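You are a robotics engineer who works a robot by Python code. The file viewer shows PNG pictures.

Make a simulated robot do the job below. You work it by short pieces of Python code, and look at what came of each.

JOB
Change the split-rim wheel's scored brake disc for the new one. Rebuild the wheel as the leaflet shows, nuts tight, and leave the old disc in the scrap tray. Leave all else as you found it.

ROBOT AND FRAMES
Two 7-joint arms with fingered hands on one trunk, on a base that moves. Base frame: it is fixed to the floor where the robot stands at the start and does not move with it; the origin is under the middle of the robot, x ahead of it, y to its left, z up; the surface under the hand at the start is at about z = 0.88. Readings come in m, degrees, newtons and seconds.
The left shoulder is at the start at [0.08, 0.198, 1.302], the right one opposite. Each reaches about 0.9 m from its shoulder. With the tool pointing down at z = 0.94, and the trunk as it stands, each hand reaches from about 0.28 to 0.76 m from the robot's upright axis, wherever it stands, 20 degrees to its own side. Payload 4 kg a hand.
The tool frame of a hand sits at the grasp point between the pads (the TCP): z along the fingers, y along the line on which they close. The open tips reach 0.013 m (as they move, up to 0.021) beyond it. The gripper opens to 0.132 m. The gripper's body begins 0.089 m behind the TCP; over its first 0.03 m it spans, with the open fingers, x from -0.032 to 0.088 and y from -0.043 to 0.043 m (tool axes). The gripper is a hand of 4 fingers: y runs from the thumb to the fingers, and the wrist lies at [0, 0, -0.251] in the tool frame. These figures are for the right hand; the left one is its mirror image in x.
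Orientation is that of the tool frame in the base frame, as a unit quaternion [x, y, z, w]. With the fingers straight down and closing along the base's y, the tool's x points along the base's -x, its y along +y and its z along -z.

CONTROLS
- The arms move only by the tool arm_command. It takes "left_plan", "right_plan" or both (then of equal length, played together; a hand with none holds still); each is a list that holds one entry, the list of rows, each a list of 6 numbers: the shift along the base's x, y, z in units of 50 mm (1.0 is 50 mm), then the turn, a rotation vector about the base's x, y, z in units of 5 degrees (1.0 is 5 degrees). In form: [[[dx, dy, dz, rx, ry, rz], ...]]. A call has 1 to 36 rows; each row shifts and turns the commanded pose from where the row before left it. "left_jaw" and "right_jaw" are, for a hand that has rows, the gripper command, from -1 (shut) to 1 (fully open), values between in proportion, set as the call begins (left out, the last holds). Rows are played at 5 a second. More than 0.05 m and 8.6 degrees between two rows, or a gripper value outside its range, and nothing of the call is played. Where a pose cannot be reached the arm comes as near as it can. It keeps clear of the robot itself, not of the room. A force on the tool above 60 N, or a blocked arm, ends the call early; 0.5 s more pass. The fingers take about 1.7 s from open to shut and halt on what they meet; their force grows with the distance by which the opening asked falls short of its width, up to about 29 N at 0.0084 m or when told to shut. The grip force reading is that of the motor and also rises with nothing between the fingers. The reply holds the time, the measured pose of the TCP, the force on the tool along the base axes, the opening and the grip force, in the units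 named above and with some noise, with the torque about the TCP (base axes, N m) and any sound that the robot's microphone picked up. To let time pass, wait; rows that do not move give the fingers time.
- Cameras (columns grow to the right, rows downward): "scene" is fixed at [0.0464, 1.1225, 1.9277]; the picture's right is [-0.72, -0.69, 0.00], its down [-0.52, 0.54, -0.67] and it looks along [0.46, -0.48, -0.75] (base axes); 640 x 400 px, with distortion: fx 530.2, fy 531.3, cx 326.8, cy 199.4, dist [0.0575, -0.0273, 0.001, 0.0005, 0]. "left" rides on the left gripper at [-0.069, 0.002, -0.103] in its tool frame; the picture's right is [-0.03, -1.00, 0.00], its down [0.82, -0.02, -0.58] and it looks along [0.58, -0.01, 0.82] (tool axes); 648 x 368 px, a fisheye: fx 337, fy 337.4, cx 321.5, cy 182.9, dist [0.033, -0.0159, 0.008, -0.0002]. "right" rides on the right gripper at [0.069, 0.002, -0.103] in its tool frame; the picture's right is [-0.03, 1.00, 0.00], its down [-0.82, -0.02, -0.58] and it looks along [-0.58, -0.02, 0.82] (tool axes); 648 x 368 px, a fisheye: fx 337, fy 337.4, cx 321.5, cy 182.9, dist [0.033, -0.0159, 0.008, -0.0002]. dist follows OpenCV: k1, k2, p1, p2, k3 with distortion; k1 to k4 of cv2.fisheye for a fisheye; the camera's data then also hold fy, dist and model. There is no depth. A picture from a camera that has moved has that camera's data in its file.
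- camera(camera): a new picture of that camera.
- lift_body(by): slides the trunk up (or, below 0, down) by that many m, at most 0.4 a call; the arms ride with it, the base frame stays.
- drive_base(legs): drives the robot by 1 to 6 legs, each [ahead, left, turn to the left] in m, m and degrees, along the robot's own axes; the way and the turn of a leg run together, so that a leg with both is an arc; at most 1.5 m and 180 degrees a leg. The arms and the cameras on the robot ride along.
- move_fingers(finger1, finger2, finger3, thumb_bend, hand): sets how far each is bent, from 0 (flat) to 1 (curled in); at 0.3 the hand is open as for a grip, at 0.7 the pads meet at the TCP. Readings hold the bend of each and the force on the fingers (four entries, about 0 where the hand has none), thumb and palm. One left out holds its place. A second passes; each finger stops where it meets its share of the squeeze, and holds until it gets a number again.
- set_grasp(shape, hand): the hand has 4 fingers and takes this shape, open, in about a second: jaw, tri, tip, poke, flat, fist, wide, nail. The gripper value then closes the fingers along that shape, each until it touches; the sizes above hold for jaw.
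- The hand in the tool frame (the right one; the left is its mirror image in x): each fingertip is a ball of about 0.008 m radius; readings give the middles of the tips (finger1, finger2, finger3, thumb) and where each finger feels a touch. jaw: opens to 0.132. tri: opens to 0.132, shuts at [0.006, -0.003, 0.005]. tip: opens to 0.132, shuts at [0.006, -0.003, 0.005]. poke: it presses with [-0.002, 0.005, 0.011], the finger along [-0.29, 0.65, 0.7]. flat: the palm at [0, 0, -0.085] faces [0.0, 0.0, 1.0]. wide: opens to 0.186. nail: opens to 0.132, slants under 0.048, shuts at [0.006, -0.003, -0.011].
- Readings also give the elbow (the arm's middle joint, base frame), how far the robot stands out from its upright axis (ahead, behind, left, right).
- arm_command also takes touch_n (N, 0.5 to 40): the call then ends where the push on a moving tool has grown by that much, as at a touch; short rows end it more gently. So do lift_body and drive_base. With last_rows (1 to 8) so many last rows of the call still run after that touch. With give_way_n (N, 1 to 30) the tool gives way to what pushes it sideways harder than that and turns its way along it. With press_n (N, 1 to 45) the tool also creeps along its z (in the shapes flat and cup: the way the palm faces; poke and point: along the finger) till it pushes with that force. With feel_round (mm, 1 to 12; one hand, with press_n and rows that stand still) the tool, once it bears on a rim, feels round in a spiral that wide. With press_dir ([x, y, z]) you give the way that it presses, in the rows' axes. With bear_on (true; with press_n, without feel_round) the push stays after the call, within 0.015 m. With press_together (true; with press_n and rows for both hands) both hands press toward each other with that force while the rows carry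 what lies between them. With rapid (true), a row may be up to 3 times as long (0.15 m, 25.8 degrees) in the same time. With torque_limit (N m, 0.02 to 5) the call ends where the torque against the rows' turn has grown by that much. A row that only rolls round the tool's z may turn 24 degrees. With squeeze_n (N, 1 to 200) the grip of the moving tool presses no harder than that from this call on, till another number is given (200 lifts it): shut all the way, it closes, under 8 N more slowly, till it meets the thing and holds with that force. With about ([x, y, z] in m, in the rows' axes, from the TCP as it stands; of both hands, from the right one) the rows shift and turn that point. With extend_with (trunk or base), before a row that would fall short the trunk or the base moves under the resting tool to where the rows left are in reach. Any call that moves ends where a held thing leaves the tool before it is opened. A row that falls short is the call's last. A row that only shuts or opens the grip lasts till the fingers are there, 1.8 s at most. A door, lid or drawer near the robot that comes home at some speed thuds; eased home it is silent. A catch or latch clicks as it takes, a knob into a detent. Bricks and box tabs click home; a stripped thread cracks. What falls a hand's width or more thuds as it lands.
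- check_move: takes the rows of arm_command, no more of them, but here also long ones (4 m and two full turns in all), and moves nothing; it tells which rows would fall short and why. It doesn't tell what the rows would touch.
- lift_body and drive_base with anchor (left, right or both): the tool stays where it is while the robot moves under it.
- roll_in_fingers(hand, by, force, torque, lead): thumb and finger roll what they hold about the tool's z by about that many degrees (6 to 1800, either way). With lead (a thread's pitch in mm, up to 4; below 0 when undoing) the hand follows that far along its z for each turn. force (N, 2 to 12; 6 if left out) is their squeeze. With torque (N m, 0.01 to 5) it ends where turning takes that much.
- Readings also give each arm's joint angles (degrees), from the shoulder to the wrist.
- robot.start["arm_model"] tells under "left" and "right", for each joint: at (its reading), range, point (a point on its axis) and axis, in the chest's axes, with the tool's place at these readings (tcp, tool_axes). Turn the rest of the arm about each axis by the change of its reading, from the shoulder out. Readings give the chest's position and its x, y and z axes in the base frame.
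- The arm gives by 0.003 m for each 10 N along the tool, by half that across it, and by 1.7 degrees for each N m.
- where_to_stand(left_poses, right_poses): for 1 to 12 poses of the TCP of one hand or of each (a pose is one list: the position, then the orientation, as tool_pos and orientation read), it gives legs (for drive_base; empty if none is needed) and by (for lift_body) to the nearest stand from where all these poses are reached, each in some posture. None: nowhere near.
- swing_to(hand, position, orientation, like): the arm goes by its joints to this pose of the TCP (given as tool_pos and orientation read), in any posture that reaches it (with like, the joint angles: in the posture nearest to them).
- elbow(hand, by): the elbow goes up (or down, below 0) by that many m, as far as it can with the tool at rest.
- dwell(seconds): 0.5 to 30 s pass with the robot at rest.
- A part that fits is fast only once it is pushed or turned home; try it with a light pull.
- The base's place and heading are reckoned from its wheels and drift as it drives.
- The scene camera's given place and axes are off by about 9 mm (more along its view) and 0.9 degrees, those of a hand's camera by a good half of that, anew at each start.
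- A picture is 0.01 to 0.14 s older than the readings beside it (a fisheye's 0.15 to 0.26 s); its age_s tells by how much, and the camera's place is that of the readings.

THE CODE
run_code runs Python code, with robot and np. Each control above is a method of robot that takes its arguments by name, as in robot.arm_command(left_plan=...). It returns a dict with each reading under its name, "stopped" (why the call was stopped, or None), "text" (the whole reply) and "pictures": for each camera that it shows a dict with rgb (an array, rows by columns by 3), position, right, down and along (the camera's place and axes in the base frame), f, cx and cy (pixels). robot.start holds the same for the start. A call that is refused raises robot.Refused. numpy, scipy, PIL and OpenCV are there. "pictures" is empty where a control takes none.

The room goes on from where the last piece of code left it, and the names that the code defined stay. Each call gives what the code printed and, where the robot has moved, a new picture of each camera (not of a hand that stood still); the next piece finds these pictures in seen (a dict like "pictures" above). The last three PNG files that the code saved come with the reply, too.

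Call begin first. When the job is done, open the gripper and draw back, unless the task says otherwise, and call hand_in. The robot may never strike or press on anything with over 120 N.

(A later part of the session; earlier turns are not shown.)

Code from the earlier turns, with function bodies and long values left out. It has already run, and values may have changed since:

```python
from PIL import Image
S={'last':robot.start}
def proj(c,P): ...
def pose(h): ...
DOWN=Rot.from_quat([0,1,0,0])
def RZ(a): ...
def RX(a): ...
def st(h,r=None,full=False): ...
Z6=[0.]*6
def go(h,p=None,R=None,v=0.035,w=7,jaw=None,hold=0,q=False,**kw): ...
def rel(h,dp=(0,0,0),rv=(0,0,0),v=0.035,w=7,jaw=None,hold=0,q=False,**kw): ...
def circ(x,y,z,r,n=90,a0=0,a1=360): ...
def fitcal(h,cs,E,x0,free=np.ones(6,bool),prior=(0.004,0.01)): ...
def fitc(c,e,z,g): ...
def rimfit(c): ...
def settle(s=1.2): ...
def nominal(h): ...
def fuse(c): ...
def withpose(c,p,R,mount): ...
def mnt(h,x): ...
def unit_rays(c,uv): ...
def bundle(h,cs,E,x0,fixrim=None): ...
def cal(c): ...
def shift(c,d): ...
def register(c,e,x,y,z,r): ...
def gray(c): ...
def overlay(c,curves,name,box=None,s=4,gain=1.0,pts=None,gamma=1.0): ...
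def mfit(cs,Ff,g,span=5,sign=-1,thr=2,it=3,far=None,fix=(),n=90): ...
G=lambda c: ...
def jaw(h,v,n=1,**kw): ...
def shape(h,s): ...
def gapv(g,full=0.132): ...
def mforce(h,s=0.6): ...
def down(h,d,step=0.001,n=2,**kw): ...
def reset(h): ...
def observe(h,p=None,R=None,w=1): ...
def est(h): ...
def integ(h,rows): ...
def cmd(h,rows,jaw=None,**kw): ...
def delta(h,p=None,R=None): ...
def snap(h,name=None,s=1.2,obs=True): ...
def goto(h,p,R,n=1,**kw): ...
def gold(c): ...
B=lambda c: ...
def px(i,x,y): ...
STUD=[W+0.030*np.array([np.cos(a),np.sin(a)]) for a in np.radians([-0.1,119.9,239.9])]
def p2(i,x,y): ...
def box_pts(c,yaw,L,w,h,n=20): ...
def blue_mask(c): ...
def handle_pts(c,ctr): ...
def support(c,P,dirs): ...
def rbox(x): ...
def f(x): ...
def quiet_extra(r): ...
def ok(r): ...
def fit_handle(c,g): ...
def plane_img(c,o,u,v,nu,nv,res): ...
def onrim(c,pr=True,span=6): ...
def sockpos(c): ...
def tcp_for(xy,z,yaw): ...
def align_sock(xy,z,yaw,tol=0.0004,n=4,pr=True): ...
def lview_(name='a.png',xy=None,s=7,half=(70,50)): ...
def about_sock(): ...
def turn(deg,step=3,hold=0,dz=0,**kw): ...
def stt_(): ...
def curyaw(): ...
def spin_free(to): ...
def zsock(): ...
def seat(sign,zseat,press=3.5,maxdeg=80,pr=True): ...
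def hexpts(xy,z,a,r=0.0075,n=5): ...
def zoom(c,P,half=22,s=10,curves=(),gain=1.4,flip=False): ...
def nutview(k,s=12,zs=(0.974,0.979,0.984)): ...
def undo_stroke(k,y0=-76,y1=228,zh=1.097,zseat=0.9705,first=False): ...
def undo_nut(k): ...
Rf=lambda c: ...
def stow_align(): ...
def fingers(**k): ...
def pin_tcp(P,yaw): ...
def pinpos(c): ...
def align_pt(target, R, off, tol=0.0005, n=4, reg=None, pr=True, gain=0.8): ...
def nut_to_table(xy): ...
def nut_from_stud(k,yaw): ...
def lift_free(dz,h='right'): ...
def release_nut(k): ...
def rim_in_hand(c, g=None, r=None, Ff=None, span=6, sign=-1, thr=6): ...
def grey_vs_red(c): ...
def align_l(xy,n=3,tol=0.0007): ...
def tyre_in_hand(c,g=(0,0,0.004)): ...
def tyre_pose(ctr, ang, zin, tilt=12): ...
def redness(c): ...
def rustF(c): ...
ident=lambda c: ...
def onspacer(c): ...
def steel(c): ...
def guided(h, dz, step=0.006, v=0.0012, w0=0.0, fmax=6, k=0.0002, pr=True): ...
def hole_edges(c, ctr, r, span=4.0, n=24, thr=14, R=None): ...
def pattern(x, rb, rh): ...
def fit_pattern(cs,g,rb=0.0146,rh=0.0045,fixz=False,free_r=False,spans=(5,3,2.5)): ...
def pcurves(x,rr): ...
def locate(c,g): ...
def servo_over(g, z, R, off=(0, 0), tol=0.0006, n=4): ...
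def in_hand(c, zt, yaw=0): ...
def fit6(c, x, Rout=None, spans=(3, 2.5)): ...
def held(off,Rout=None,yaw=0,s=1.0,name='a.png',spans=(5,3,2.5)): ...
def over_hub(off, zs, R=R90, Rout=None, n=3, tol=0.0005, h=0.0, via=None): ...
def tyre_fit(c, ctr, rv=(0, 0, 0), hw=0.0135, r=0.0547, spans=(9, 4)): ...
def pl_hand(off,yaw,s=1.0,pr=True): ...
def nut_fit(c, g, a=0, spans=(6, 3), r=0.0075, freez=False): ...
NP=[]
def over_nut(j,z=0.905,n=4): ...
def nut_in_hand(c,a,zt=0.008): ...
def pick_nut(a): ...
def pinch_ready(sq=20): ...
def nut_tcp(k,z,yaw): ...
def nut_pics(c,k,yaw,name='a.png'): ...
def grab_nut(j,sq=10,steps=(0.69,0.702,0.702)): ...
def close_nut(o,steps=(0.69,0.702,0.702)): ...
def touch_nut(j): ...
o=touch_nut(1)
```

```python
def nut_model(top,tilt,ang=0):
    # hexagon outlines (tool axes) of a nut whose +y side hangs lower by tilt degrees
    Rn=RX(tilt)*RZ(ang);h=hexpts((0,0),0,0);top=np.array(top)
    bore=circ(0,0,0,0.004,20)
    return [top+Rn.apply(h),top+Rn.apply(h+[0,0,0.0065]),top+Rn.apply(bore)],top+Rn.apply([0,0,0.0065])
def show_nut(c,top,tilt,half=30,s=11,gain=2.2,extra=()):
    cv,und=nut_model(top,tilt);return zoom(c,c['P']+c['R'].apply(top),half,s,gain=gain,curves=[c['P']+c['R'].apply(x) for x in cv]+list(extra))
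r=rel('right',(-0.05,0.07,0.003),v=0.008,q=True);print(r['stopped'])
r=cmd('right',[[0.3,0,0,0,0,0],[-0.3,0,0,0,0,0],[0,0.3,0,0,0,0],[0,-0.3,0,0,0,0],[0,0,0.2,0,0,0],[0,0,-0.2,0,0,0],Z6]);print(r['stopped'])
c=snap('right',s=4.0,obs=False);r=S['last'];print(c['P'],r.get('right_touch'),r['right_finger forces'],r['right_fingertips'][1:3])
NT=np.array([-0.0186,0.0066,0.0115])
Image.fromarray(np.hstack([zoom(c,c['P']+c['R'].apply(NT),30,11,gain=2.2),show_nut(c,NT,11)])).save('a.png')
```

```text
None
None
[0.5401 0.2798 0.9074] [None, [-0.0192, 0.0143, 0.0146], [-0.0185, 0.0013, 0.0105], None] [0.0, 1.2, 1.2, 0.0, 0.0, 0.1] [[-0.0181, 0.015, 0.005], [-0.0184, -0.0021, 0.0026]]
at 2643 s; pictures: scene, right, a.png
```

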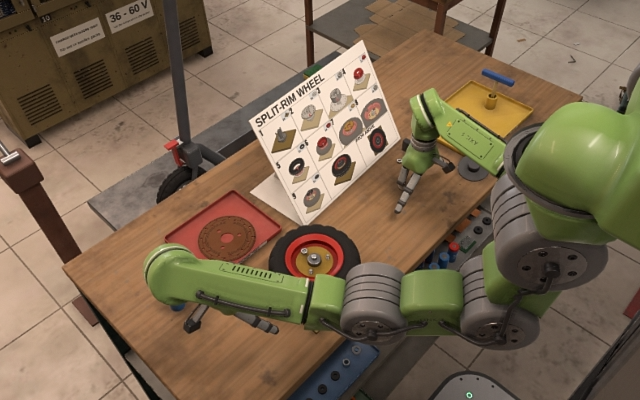

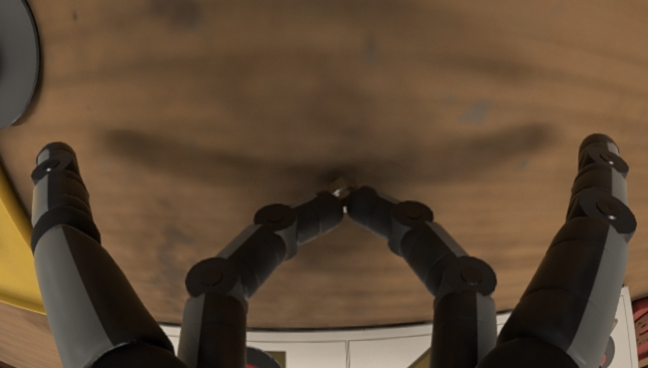

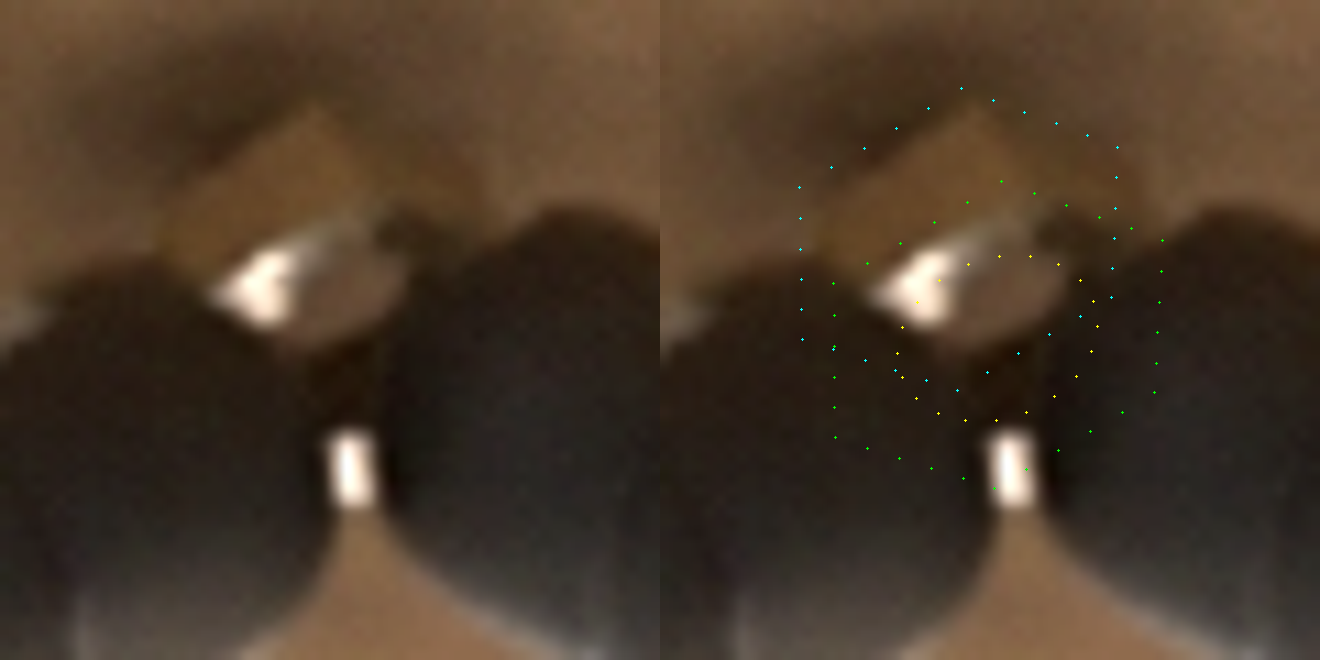

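```python
def go_on(h,p,R,n=4,**kw):
    # as go(), but carries on after the harmless 'left the tool' stop if the pinch still feels the nut
    for i in range(n):
        r=go(h,p,R,q=True,**kw)
        if not r['stopped']: return ok(r)
        if 'left the tool' not in r['stopped'] or max(r['right_finger forces'][1:3])<0.5: raise RuntimeError(r['stopped'])
    raise RuntimeError('stuck')
NT=np.array([-0.0189,0.0072,0.0107]);TL=12
NOFF=nut_model(NT,TL)[1];print(NOFF)
def nut_pose(k,z,yaw,tl):
    R=RZ(yaw)*RX(tl)*DOWN;return np.array([*STUD[k],z])-R.apply(NOFF),R
def nut_pics2(c,k,name='a.png'):
    a=show_nut(c,NT,TL,40,9,2.0,extra=[circ(*STUD[k],0.9774,0.003,16)])
    cl=onrim(snap('left',s=0),pr=False);o=np.array([*STUD[k],0.982]);u,v=proj(cl,[o])[0];u=int(round(u));v=int(round(v))
    cv=[c['P']+c['R'].apply(x[::5]) for x in nut_model(NT,TL)[0][:2]]
    b=overlay(cl,cv+[np.array([[*STUD[k],z] for z in np.arange(0.966,0.998,0.002)])],None,(u-30,v-30,u+30,v+30),12,gain=1.6)[::-1,::-1]
    Image.fromarray(np.hstack([a,b])).save(name)
go_on('right',[0.53,0.40,0.925],DOWN,v=0.015)
go_on('right',[0.53,0.42,0.93],RZ(-60)*RX(TL)*DOWN,v=0.015,w=5);st('right')
p,R=nut_pose(1,1.015,-60,TL)
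go_on('right',[0.52,0.44,p[2]],R,v=0.012)
go_on('right',p,R,v=0.015);st('right')
p,R=nut_pose(1,0.9825,-60,TL);go_on('right',p,R,v=0.004,touch_n=2.5)
c=onrim(snap('right',s=1.0));q=c['P']+c['R'].apply(NOFF);print(q,(STUD[1]-q[:2])*1000);st('right')
nut_pics2(c,1)
```

```text
[-0.0189  0.0058  0.0171]
t=2649 R p=[0.5295 0.4192 0.9326] yaw=-59.8 z=[ 0.186  0.104 -0.977] F=[-0.4, 0.0, -0.9] M=[0.01, 0.02, 0.01] gap=0.1924 grip=1.1 ff=[0.0, 1.1, 1.2, 0.1, 0.0, 0.1]
t=2656 R p=[0.5082 0.6893 1.0321] yaw=-59.7 z=[ 0.187  0.101 -0.977] F=[-0.5, 0.3, -0.5] M=[0.0, 0.0, 0.0] gap=0.1924 grip=0.9 ff=[0.1, 1.1, 1.0, 0.0, 0.1, 0.0]
reg [ 0.08  0.7  -0.35] 73 0.064 TCP [0.5081 0.6902 0.9994]
[0.5257 0.6785 0.984 ] [-0.1722  0.187 ]
t=2659 R p=[0.5082 0.6895 1.0002] yaw=-59.7 z=[ 0.187  0.101 -0.977] F=[0.2, 0.6, -0.6] M=[-0.02, 0.02, 0.0] gap=0.1924 grip=1.0 ff=[0.0, 1.1, 1.2, 0.1, 0.0, 0.0]
at 2659 s; pictures: scene, right, a.png
```

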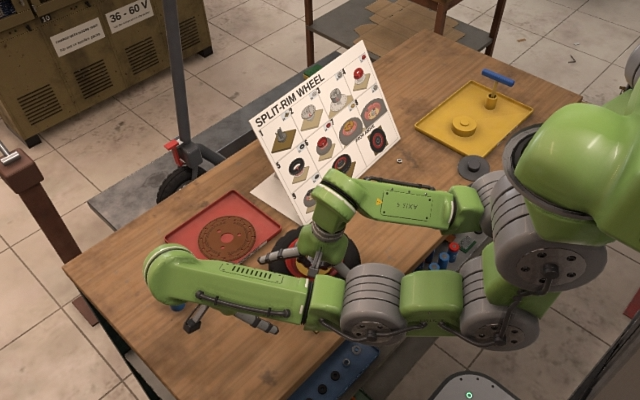

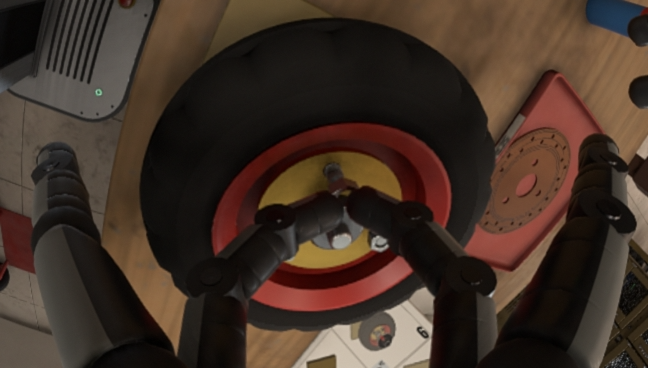

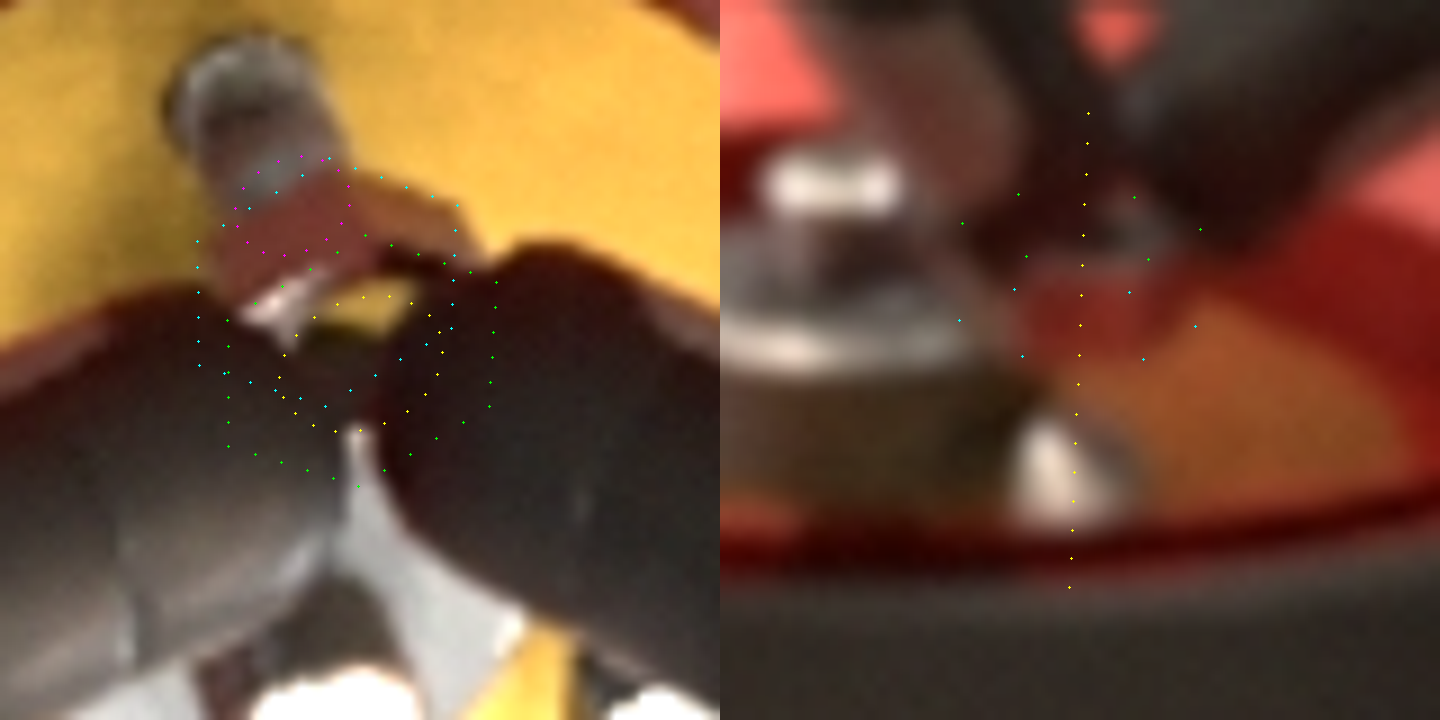

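```python
def lower_nut(k):
    c=onrim(snap('right',s=0.6),pr=False);q=c['P']+c['R'].apply(NOFF);e=np.r_[STUD[k],0.9800]-q
    r=rel('right',[e[0]*0.7,e[1]*0.7,e[2]],v=0.001,q=True)
    for i in range(3):
        c=onrim(snap('right',s=0.8),pr=False);q=c['P']+c['R'].apply(NOFF);e=np.r_[STUD[k],0.9795]-q;print(q,(e*1000).round(2))
        if np.linalg.norm(e[:2])<0.0005 or i==2: break
        r=rel('right',[e[0]*0.7,e[1]*0.7,0],q=True)
    nut_pics2(c,k,'b.png')
    for i in range(3):
        r=down('right',0.011,0.0006,1.3)
        if not (r['stopped'] and 'left the tool' in r['stopped']): break
    c=onrim(snap('right',s=0.8,obs=False));q=c['P']+c['R'].apply(NOFF);print('nut underside',q,c['F'],S['last'].get('right_touch'))
    nut_pics2(c,k)
lower_nut(1)
```

```text
[0.5256 0.6785 0.9805] [ 0.01  0.19 -0.98]
   > stopped in row 12 (right hand): the held thing left the tool; the commanded pose is now the measured one
t=2664 R p=[0.5075 0.6893 0.9894] yaw=-59.7 z=[ 0.187  0.101 -0.977] F=[-0.8, 0.0, 0.5] M=[0.01, -0.04, -0.01] gap=0.1925 grip=0.0 ff=[0.1, 0.0, 0.0, 0.0, 0.0, 0.0] STOP=stopped in row 12 (right hand): the held thing left the tool; the commanded pose is now the measured one
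   > stopped in row 5 (right hand): the force on the tool changed by as much as was asked; the commanded pose now lies on the row's line, as far along as the tool got
t=2666 R p=[0.5076 0.6895 0.9893] yaw=-59.7 z=[ 0.187  0.101 -0.977] F=[0.3, -0.5, 0.8] M=[0.04, -0.03, -0.02] gap=0.1925 grip=0.0 ff=[0.0, 0.0, 0.1, 0.1, 0.0, 0.0] STOP=stopped in row 5 (right hand): the force on the tool changed by as much as was asked; the commanded pose now lies on the row's line, as far along as the tool got
reg [-0.03  1.01 -0.06] 73 0.054 TCP [0.5082 0.6899 0.9894]
nut underside [0.5258 0.6782 0.9741] [0.11 0.02 0.31] None
at 2666 s; pictures: scene, right, b.png, a.png
```

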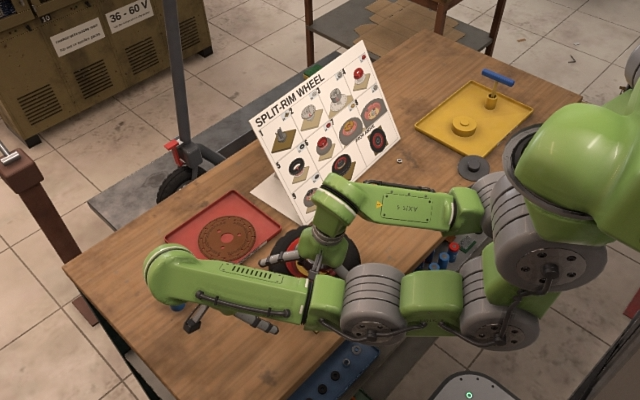

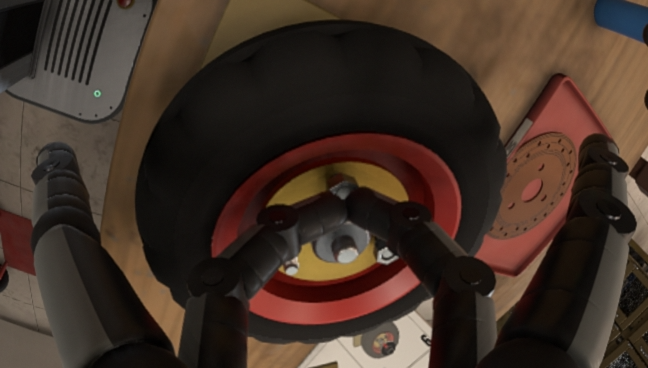

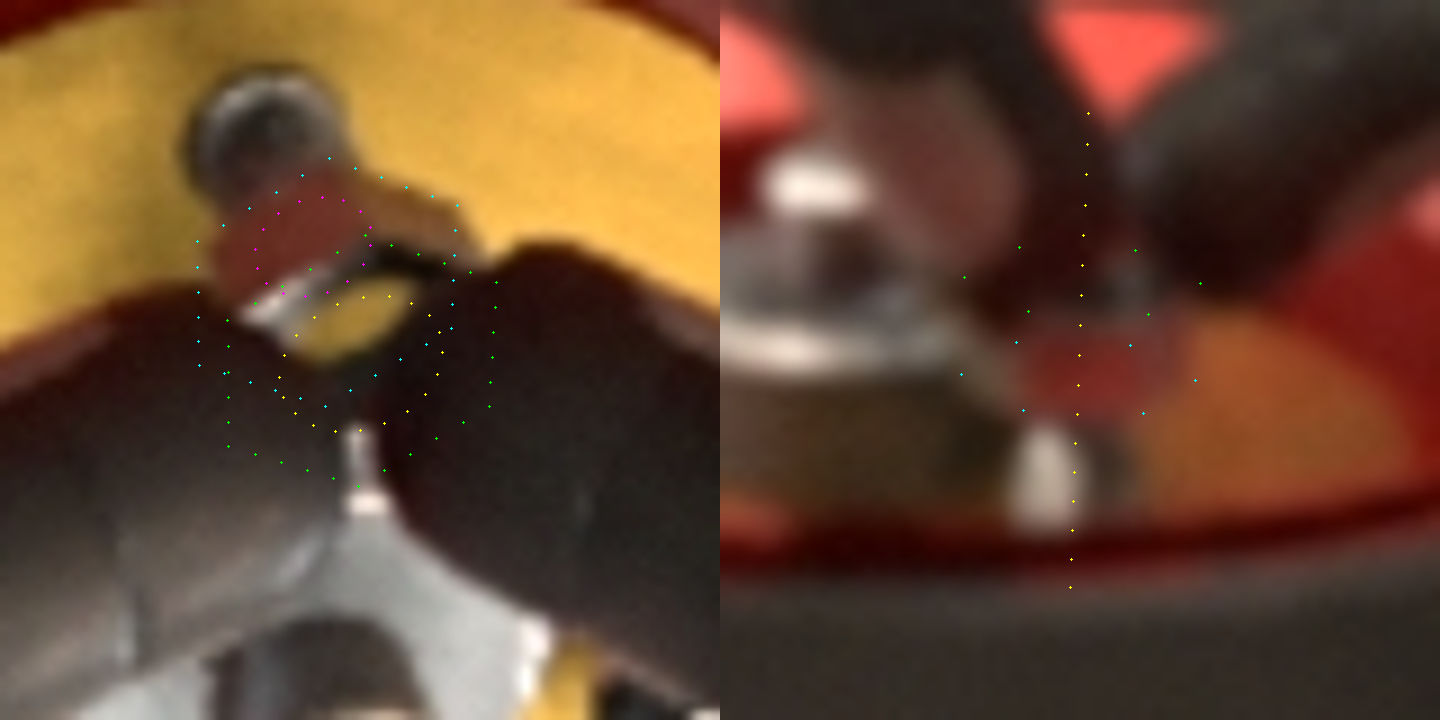

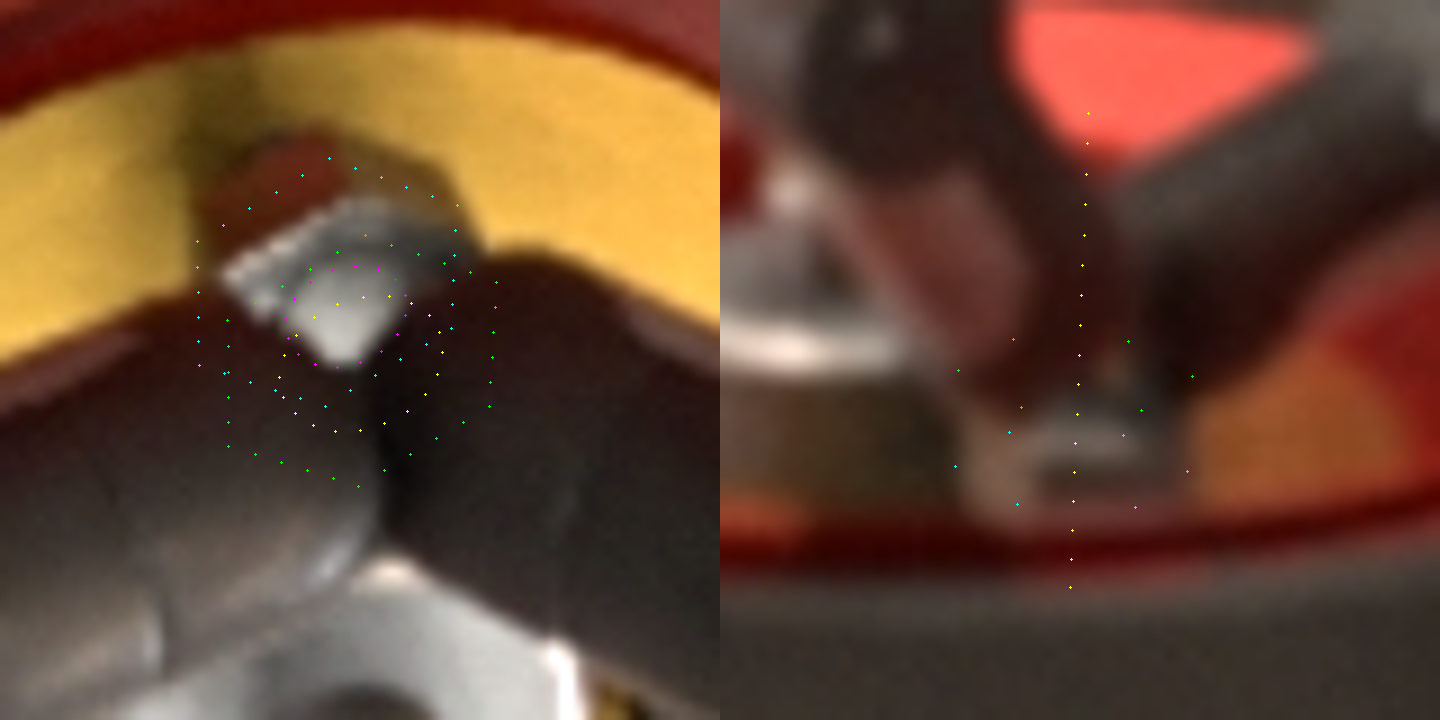

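```python
lift_free(0.004)
fingers(finger2=0.655,finger3=0.655)
lift_free(0.012)
ok(rel('right',(0,0,1.035-pose('right')[0][2]),v=0.006,q=True))
ok(go('right',[0.52,0.67,1.03],RZ(-60)*DOWN,q=True))
c=onrim(snap('right','nut1_on',s=0.8))
a=np.hstack([zoom(c,[*STUD[k],0.978],30,11,gain=1.3,curves=[hexpts(STUD[k],0.979,0),circ(*STUD[k],0.9774,0.003,16)]) for k in (0,1)])
Image.fromarray(a).save('b.png')
ok(go('right',[0.54,0.43,1.03],RZ(-20)*DOWN,q=True))
ok(go('right',[0.60,0.23,0.96],DOWN,q=True))
p,R=pin_tcp([*NP[0][0][:2],0.92],0);ok(go('right',p,R,v=0.015,q=True))
jaw('right',None,1,squeeze_n=10);fingers(finger1=0,thumb_bend=0,finger2=.655,finger3=.655)
o=touch_nut(0)
c=close_nut(o,steps=(0.70,0.722))
```

```text
[0.0, 0.66, 0.66, 0.2] [[0.0182, 0.104, -0.0127], [-0.0184, 0.0165, 0.0049], [-0.0172, -0.0156, 0.0049], [0.0181, -0.1047, -0.0136]] [0.1, 0.1, 0.1, 0.0, 0.0, 0.1] 0.1924
reg [ 0.92  0.82 -0.72] 74 0.046 TCP [0.5208 0.6709 1.0283]
[0.0, 0.65, 0.65, 0.28] [[0.0182, 0.104, -0.0127], [-0.0184, 0.0165, 0.0049], [-0.0172, -0.0156, 0.0049], [0.0182, -0.0987, -0.0099]] [0.0, 0.1, 0.0, 0.0, 0.0, 0.1] 0.1875
[0.0, 0.65, 0.65, 0.12] [[0.0182, 0.104, -0.0127], [-0.0184, 0.0165, 0.0049], [-0.0172, -0.0156, 0.0049], [0.0186, -0.1031, -0.0121]] [0.1, 0.1, 0.0, 0.0, 0.0, 0.0] 0.1915
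  nut (array([0.6447, 0.2103, 0.887 ]), np.float64(0.49428405773297496), 0.049, 30) err [ -0.85  -1.63 -18.13]
  nut (array([0.6445, 0.2106, 0.887 ]), np.float64(-0.03851093832538868), 0.067, 30) err [ -0.75  -0.37 -17.72]
  nut (array([0.6452, 0.2105, 0.887 ]), np.float64(0.11978127093364696), 0.099, 30) err [  0.89   0.52 -18.25]
   > stopped in row 12 (right hand): the force on the tool changed by as much as was asked; the commanded pose now lies on the row's line, as far along as the tool got
t=2691 R p=[0.6263 0.2073 0.8952] yaw=0.3 z=[-0.006 -0.    -1.   ] F=[0.4, -0.2, 1.2] M=[-0.01, -0.04, -0.02] gap=0.1931 grip=0.9 ff=[0.0, 0.0, 1.1, 0.0, 0.1, 0.0] STOP=stopped in row 12 (right hand): the force on the tool changed by as much as was asked; the commanded pose now lies on the row's line, as far along as the tool got
[0.626  0.209  0.8943] [ 0.29 -0.27  1.19] nut in tool [-0.018   0.0013  0.0072]
[0.0, 0.67, 0.67, 0.16] [[0.0182, 0.104, -0.0127], [-0.0187, 0.0118, 0.0063], [-0.0178, -0.0132, 0.0061], [0.0183, -0.1044, -0.0139]] [0.1, 2.5, 2.2, 0.0, 0.0, 0.0] 0.1931
0.7 [0.6259 0.2088 0.8963] [-0.6, 0.28, 3.08] [None, [-0.0183, 0.0066, 0.0119], [-0.0188, -0.0077, 0.0111], None] [0.0, 3.2, 2.9, 0.1, 0.1, 0.1]
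[0.0, 0.68, 0.67, 0.17] [[0.0182, 0.104, -0.0127], [-0.0188, 0.011, 0.0067], [-0.0181, -0.0116, 0.0055], [0.0183, -0.1044, -0.0139]] [0.0, 3.7, 4.4, 0.0, 0.0, 0.1] 0.1931
0.722 [0.626  0.2087 0.8962] [-0.53, -0.03, 3.19] [None, [-0.0186, 0.0062, 0.0086], [-0.0185, -0.0071, 0.0102], None] [0.1, 3.7, 4.4, 0.0, 0.0, 0.0]
[0.6259 0.2095 0.8989] [0.1, -0.16, 2.78] [None, [-0.0196, 0.0062, 0.0122], [-0.0175, -0.0067, 0.0124], None] [0.0, 0.7, 3.1, 0.0, 0.1, 0.0] [[-0.0178, 0.0074, 0.0047], [-0.0182, -0.009, 0.0045]]
[0.626  0.2096 0.9005] [-0.15, 0.09, -0.26] [None, [-0.0192, 0.004, 0.0129], [-0.0193, -0.0099, 0.0155], None] [0.0, 2.7, 2.9, 0.0, 0.1, 0.0] [[-0.0177, 0.0059, 0.0037], [-0.0183, -0.0106, 0.0062]]
[0.6258 0.2088 0.9042] [0.23, -0.13, 0.1] [None, [-0.0194, 0.0037, 0.013], [-0.0186, -0.0092, 0.0151], None] [0.0, 2.9, 2.8, 0.0, 0.0, 0.0] [[-0.0177, 0.0059, 0.0037], [-0.0183, -0.0106, 0.0062]]
at 2702 s; pictures: scene, right, b.png, a.png
```

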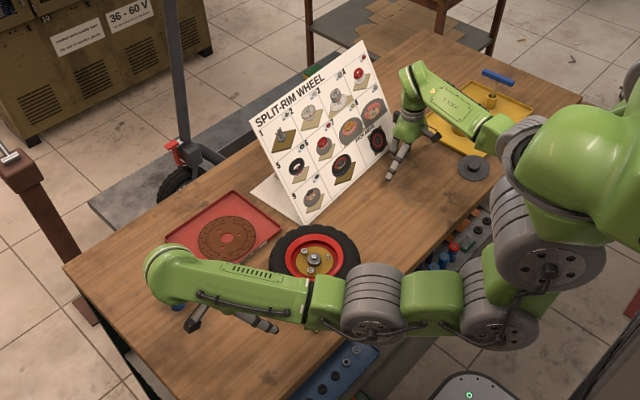

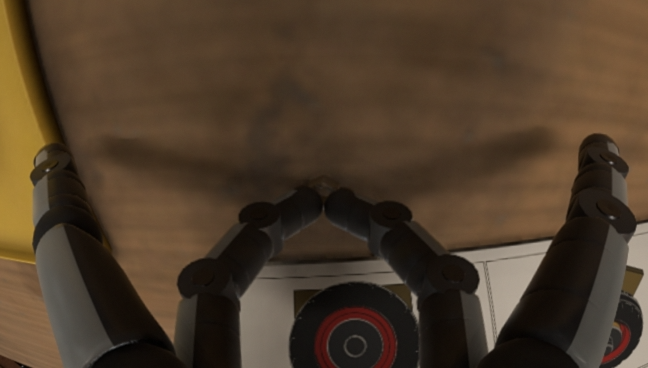

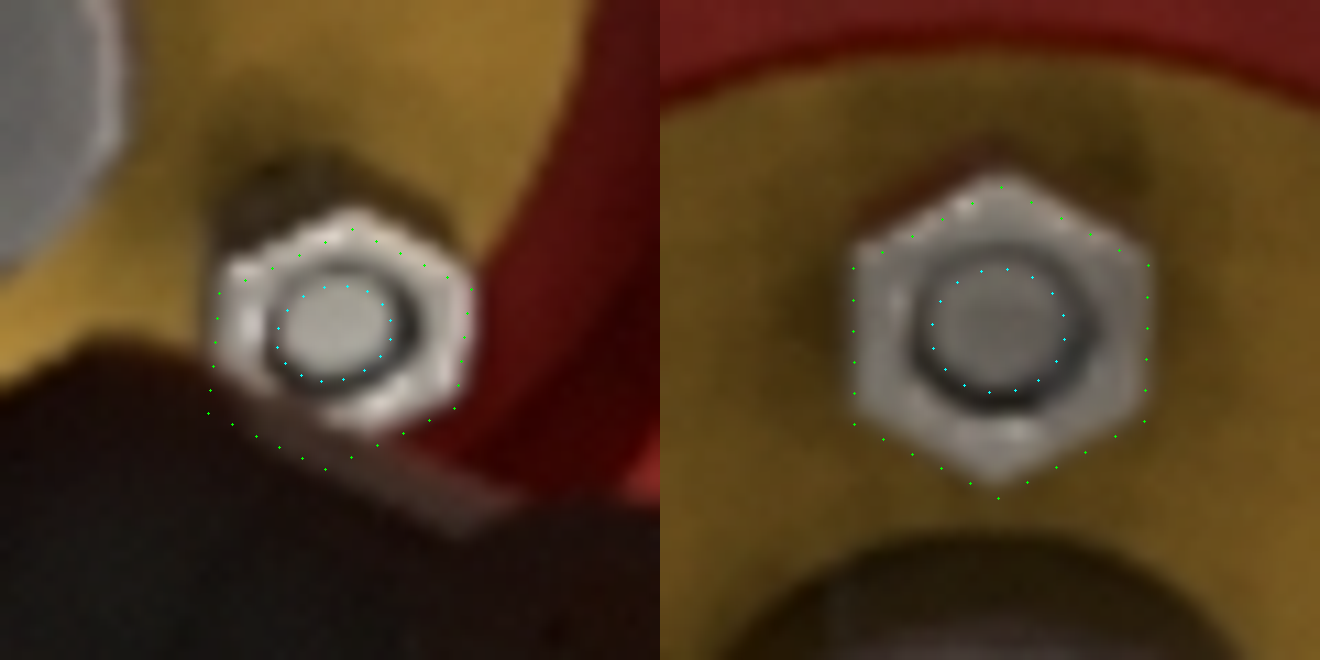

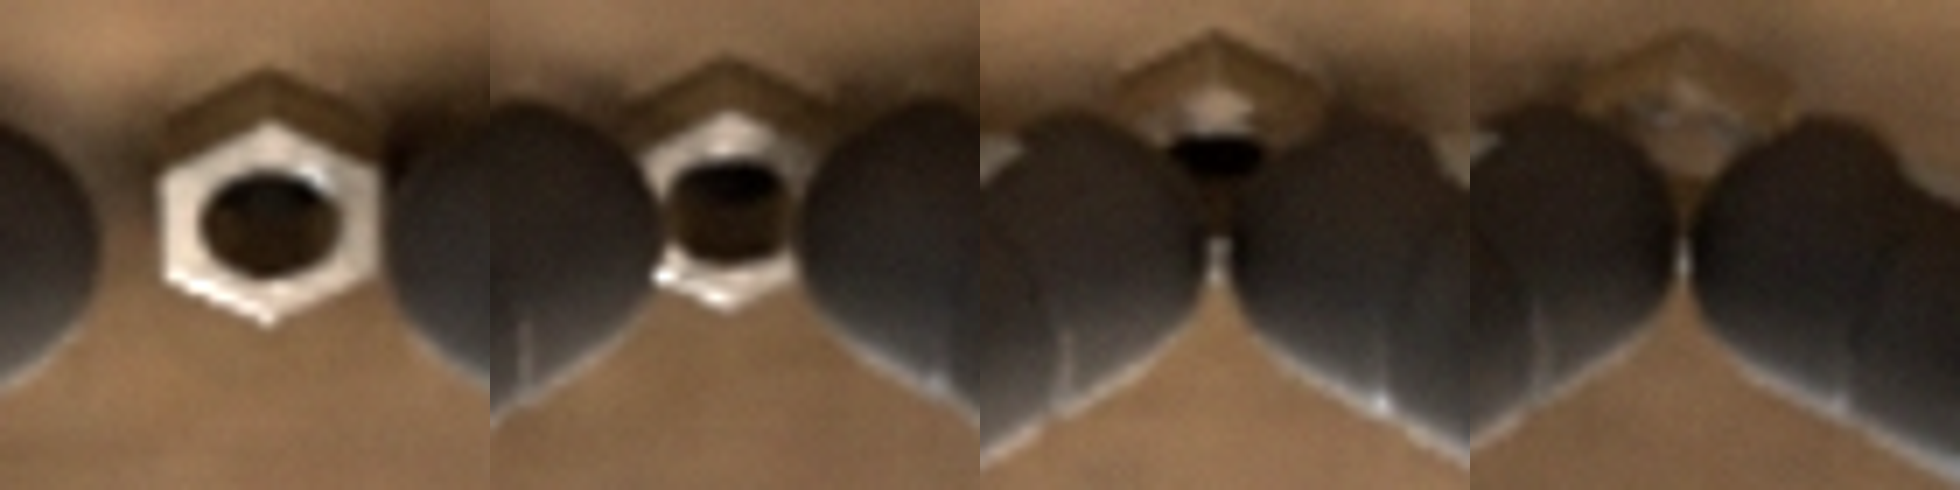

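```python
r=rel('right',(-0.08,0.07,0.003),v=0.008,q=True);print(r['stopped'])
r=cmd('right',[[0.3,0,0,0,0,0],[-0.3,0,0,0,0,0],[0,0.3,0,0,0,0],[0,-0.3,0,0,0,0],[0,0,0.2,0,0,0],[0,0,-0.2,0,0,0],Z6]);print(r['stopped'])
c=snap('right',s=4.0,obs=False);r=S['last'];print(c['P'],r.get('right_touch'),r['right_finger forces'],r['right_fingertips'][1:3])
NT=np.array([-0.0182,-0.0029,0.0130]);TL=-6
Image.fromarray(np.hstack([zoom(c,c['P']+c['R'].apply(NT),30,11,gain=2.2),show_nut(c,NT,TL)])).save('a.png')
```

```text
None
None
[0.5457 0.28   0.9084] [None, [-0.0191, 0.0038, 0.0134], [-0.0195, -0.0087, 0.015], None] [0.0, 2.8, 2.8, 0.0, 0.0, 0.0] [[-0.0177, 0.0059, 0.0037], [-0.0183, -0.0106, 0.0062]]
at 2711 s; pictures: scene, right, a.png
```

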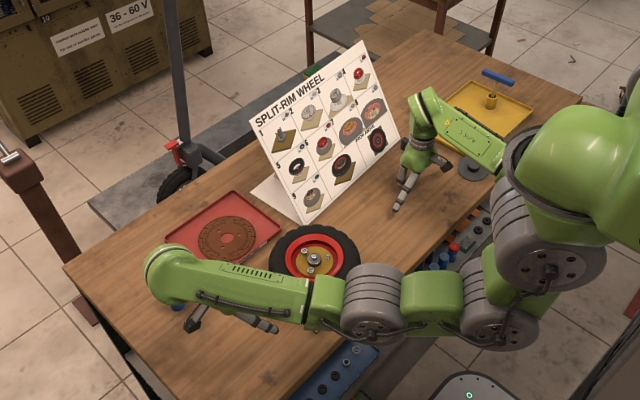

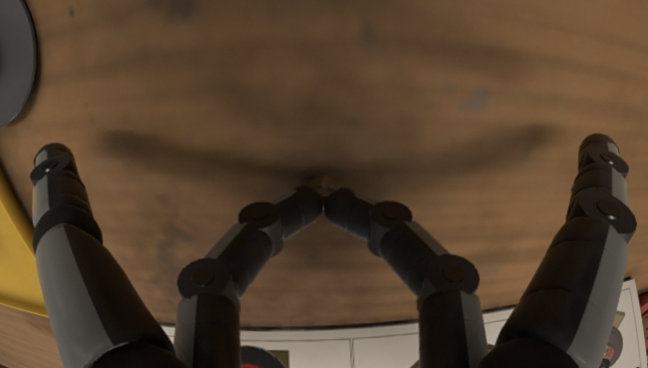

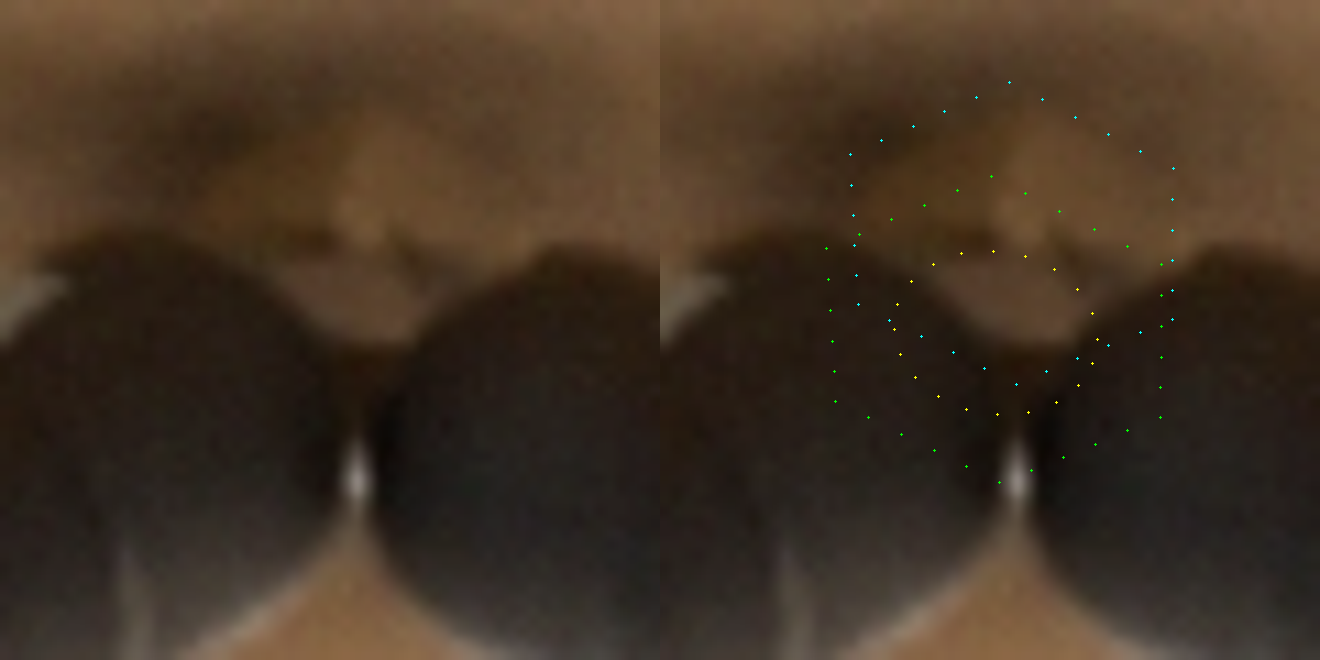

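```python
NT=np.array([-0.0189,-0.0023,0.0122]);TL=-7
NOFF=nut_model(NT,TL)[1];print(NOFF)
go_on('right',[0.53,0.38,0.93],DOWN,v=0.015)
go_on('right',[0.52,0.40,0.935],RZ(60)*RX(TL)*DOWN,v=0.015,w=5);st('right')
p,R=nut_pose(2,1.012,60,TL)
go_on('right',[0.515,0.43,p[2]],R,v=0.012)
go_on('right',p,R,v=0.015);st('right')
p,R=nut_pose(2,0.9825,60,TL);go_on('right',p,R,v=0.004,touch_n=2.5)
c=onrim(snap('right',s=1.0));q=c['P']+c['R'].apply(NOFF);print(q,(STUD[2]-q[:2])*1000);st('right')
nut_pics2(c,2)
```

```text
[-0.0189 -0.0015  0.0187]
t=2716 R p=[0.5195 0.4003 0.9346] yaw=60.4 z=[ 0.103 -0.058 -0.993] F=[-0.1, 0.1, -0.4] M=[0.02, 0.0, 0.01] gap=0.1931 grip=2.4 ff=[0.1, 2.8, 2.8, 0.0, 0.0, 0.0]
t=2722 R p=[0.5111 0.6121 1.0285] yaw=60.4 z=[ 0.105 -0.057 -0.993] F=[0.0, 0.4, 0.3] M=[-0.04, 0.01, -0.03] gap=0.1931 grip=3.0 ff=[0.0, 2.7, 2.8, 0.1, 0.1, 0.0]
reg [ 0.02  0.63 -0.25] 73 0.059 TCP [0.5113 0.6123 1.0002]
[0.5239 0.627  0.9819] [ 1.5649 -0.2492]
t=2725 R p=[0.5112 0.6116 0.9999] yaw=60.5 z=[ 0.107 -0.056 -0.993] F=[0.4, 0.0, 0.4] M=[0.01, -0.02, -0.02] gap=0.1931 grip=2.6 ff=[0.0, 2.9, 2.7, 0.0, 0.0, 0.0]
at 2725 s; pictures: scene, right, a.png
```

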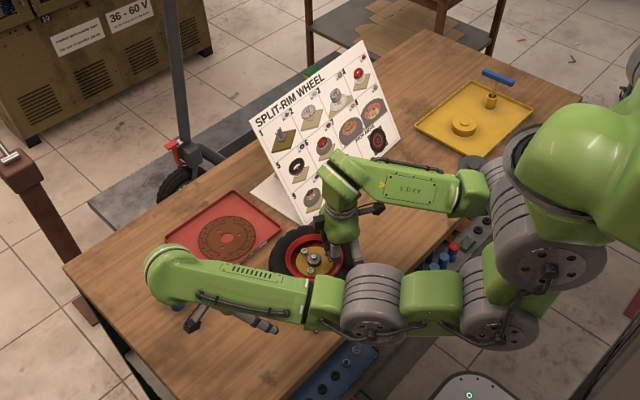

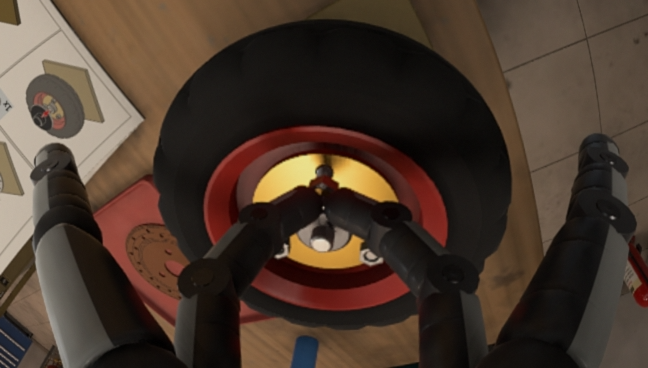

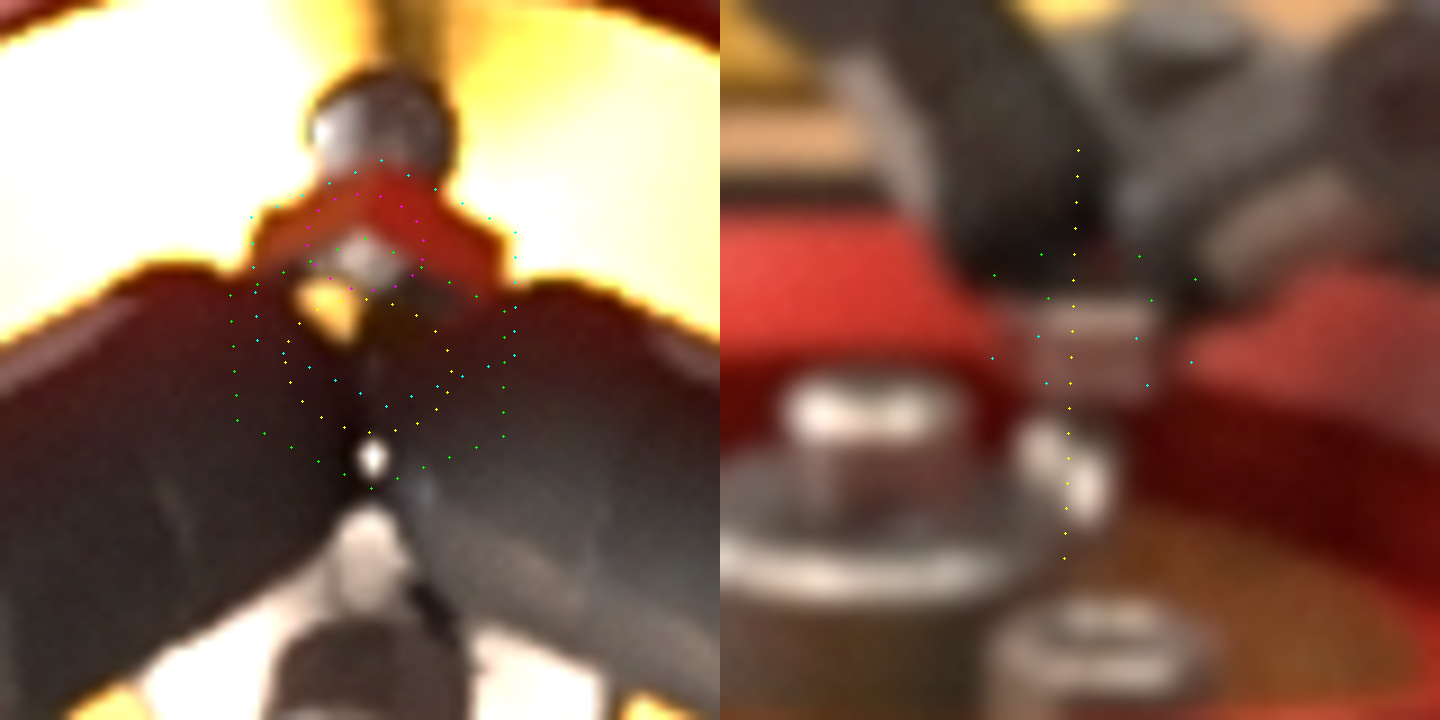

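```python
r=rel('right',[0.0011,-0.0002,0],q=True);settle(0.6)
lower_nut(2)
```

```text
[0.5253 0.6269 0.9811] [ 0.19 -0.19 -1.56]
   > stopped in row 14 (right hand): the force on the tool changed by as much as was asked; the commanded pose now lies on the row's line, as far along as the tool got
t=2731 R p=[0.5136 0.6124 0.9923] yaw=60.5 z=[ 0.107 -0.056 -0.993] F=[1.1, 0.3, 0.2] M=[0.07, 0.01, -0.04] gap=0.1931 grip=2.8 ff=[0.0, 2.6, 2.9, 0.0, 0.0, 0.0] STOP=stopped in row 14 (right hand): the force on the tool changed by as much as was asked; the commanded pose now lies on the row's line, as far along as the tool got
reg [-0.52 -0.52 -0.05] 73 0.06 TCP [0.5126 0.6121 0.992 ]
nut underside [0.5252 0.6268 0.9737] [ 1.07  1.18 -0.48] [None, [-0.0195, 0.0039, 0.0135], [-0.0192, -0.0095, 0.0148], None]
at 2732 s; pictures: scene, right, b.png, a.png
```

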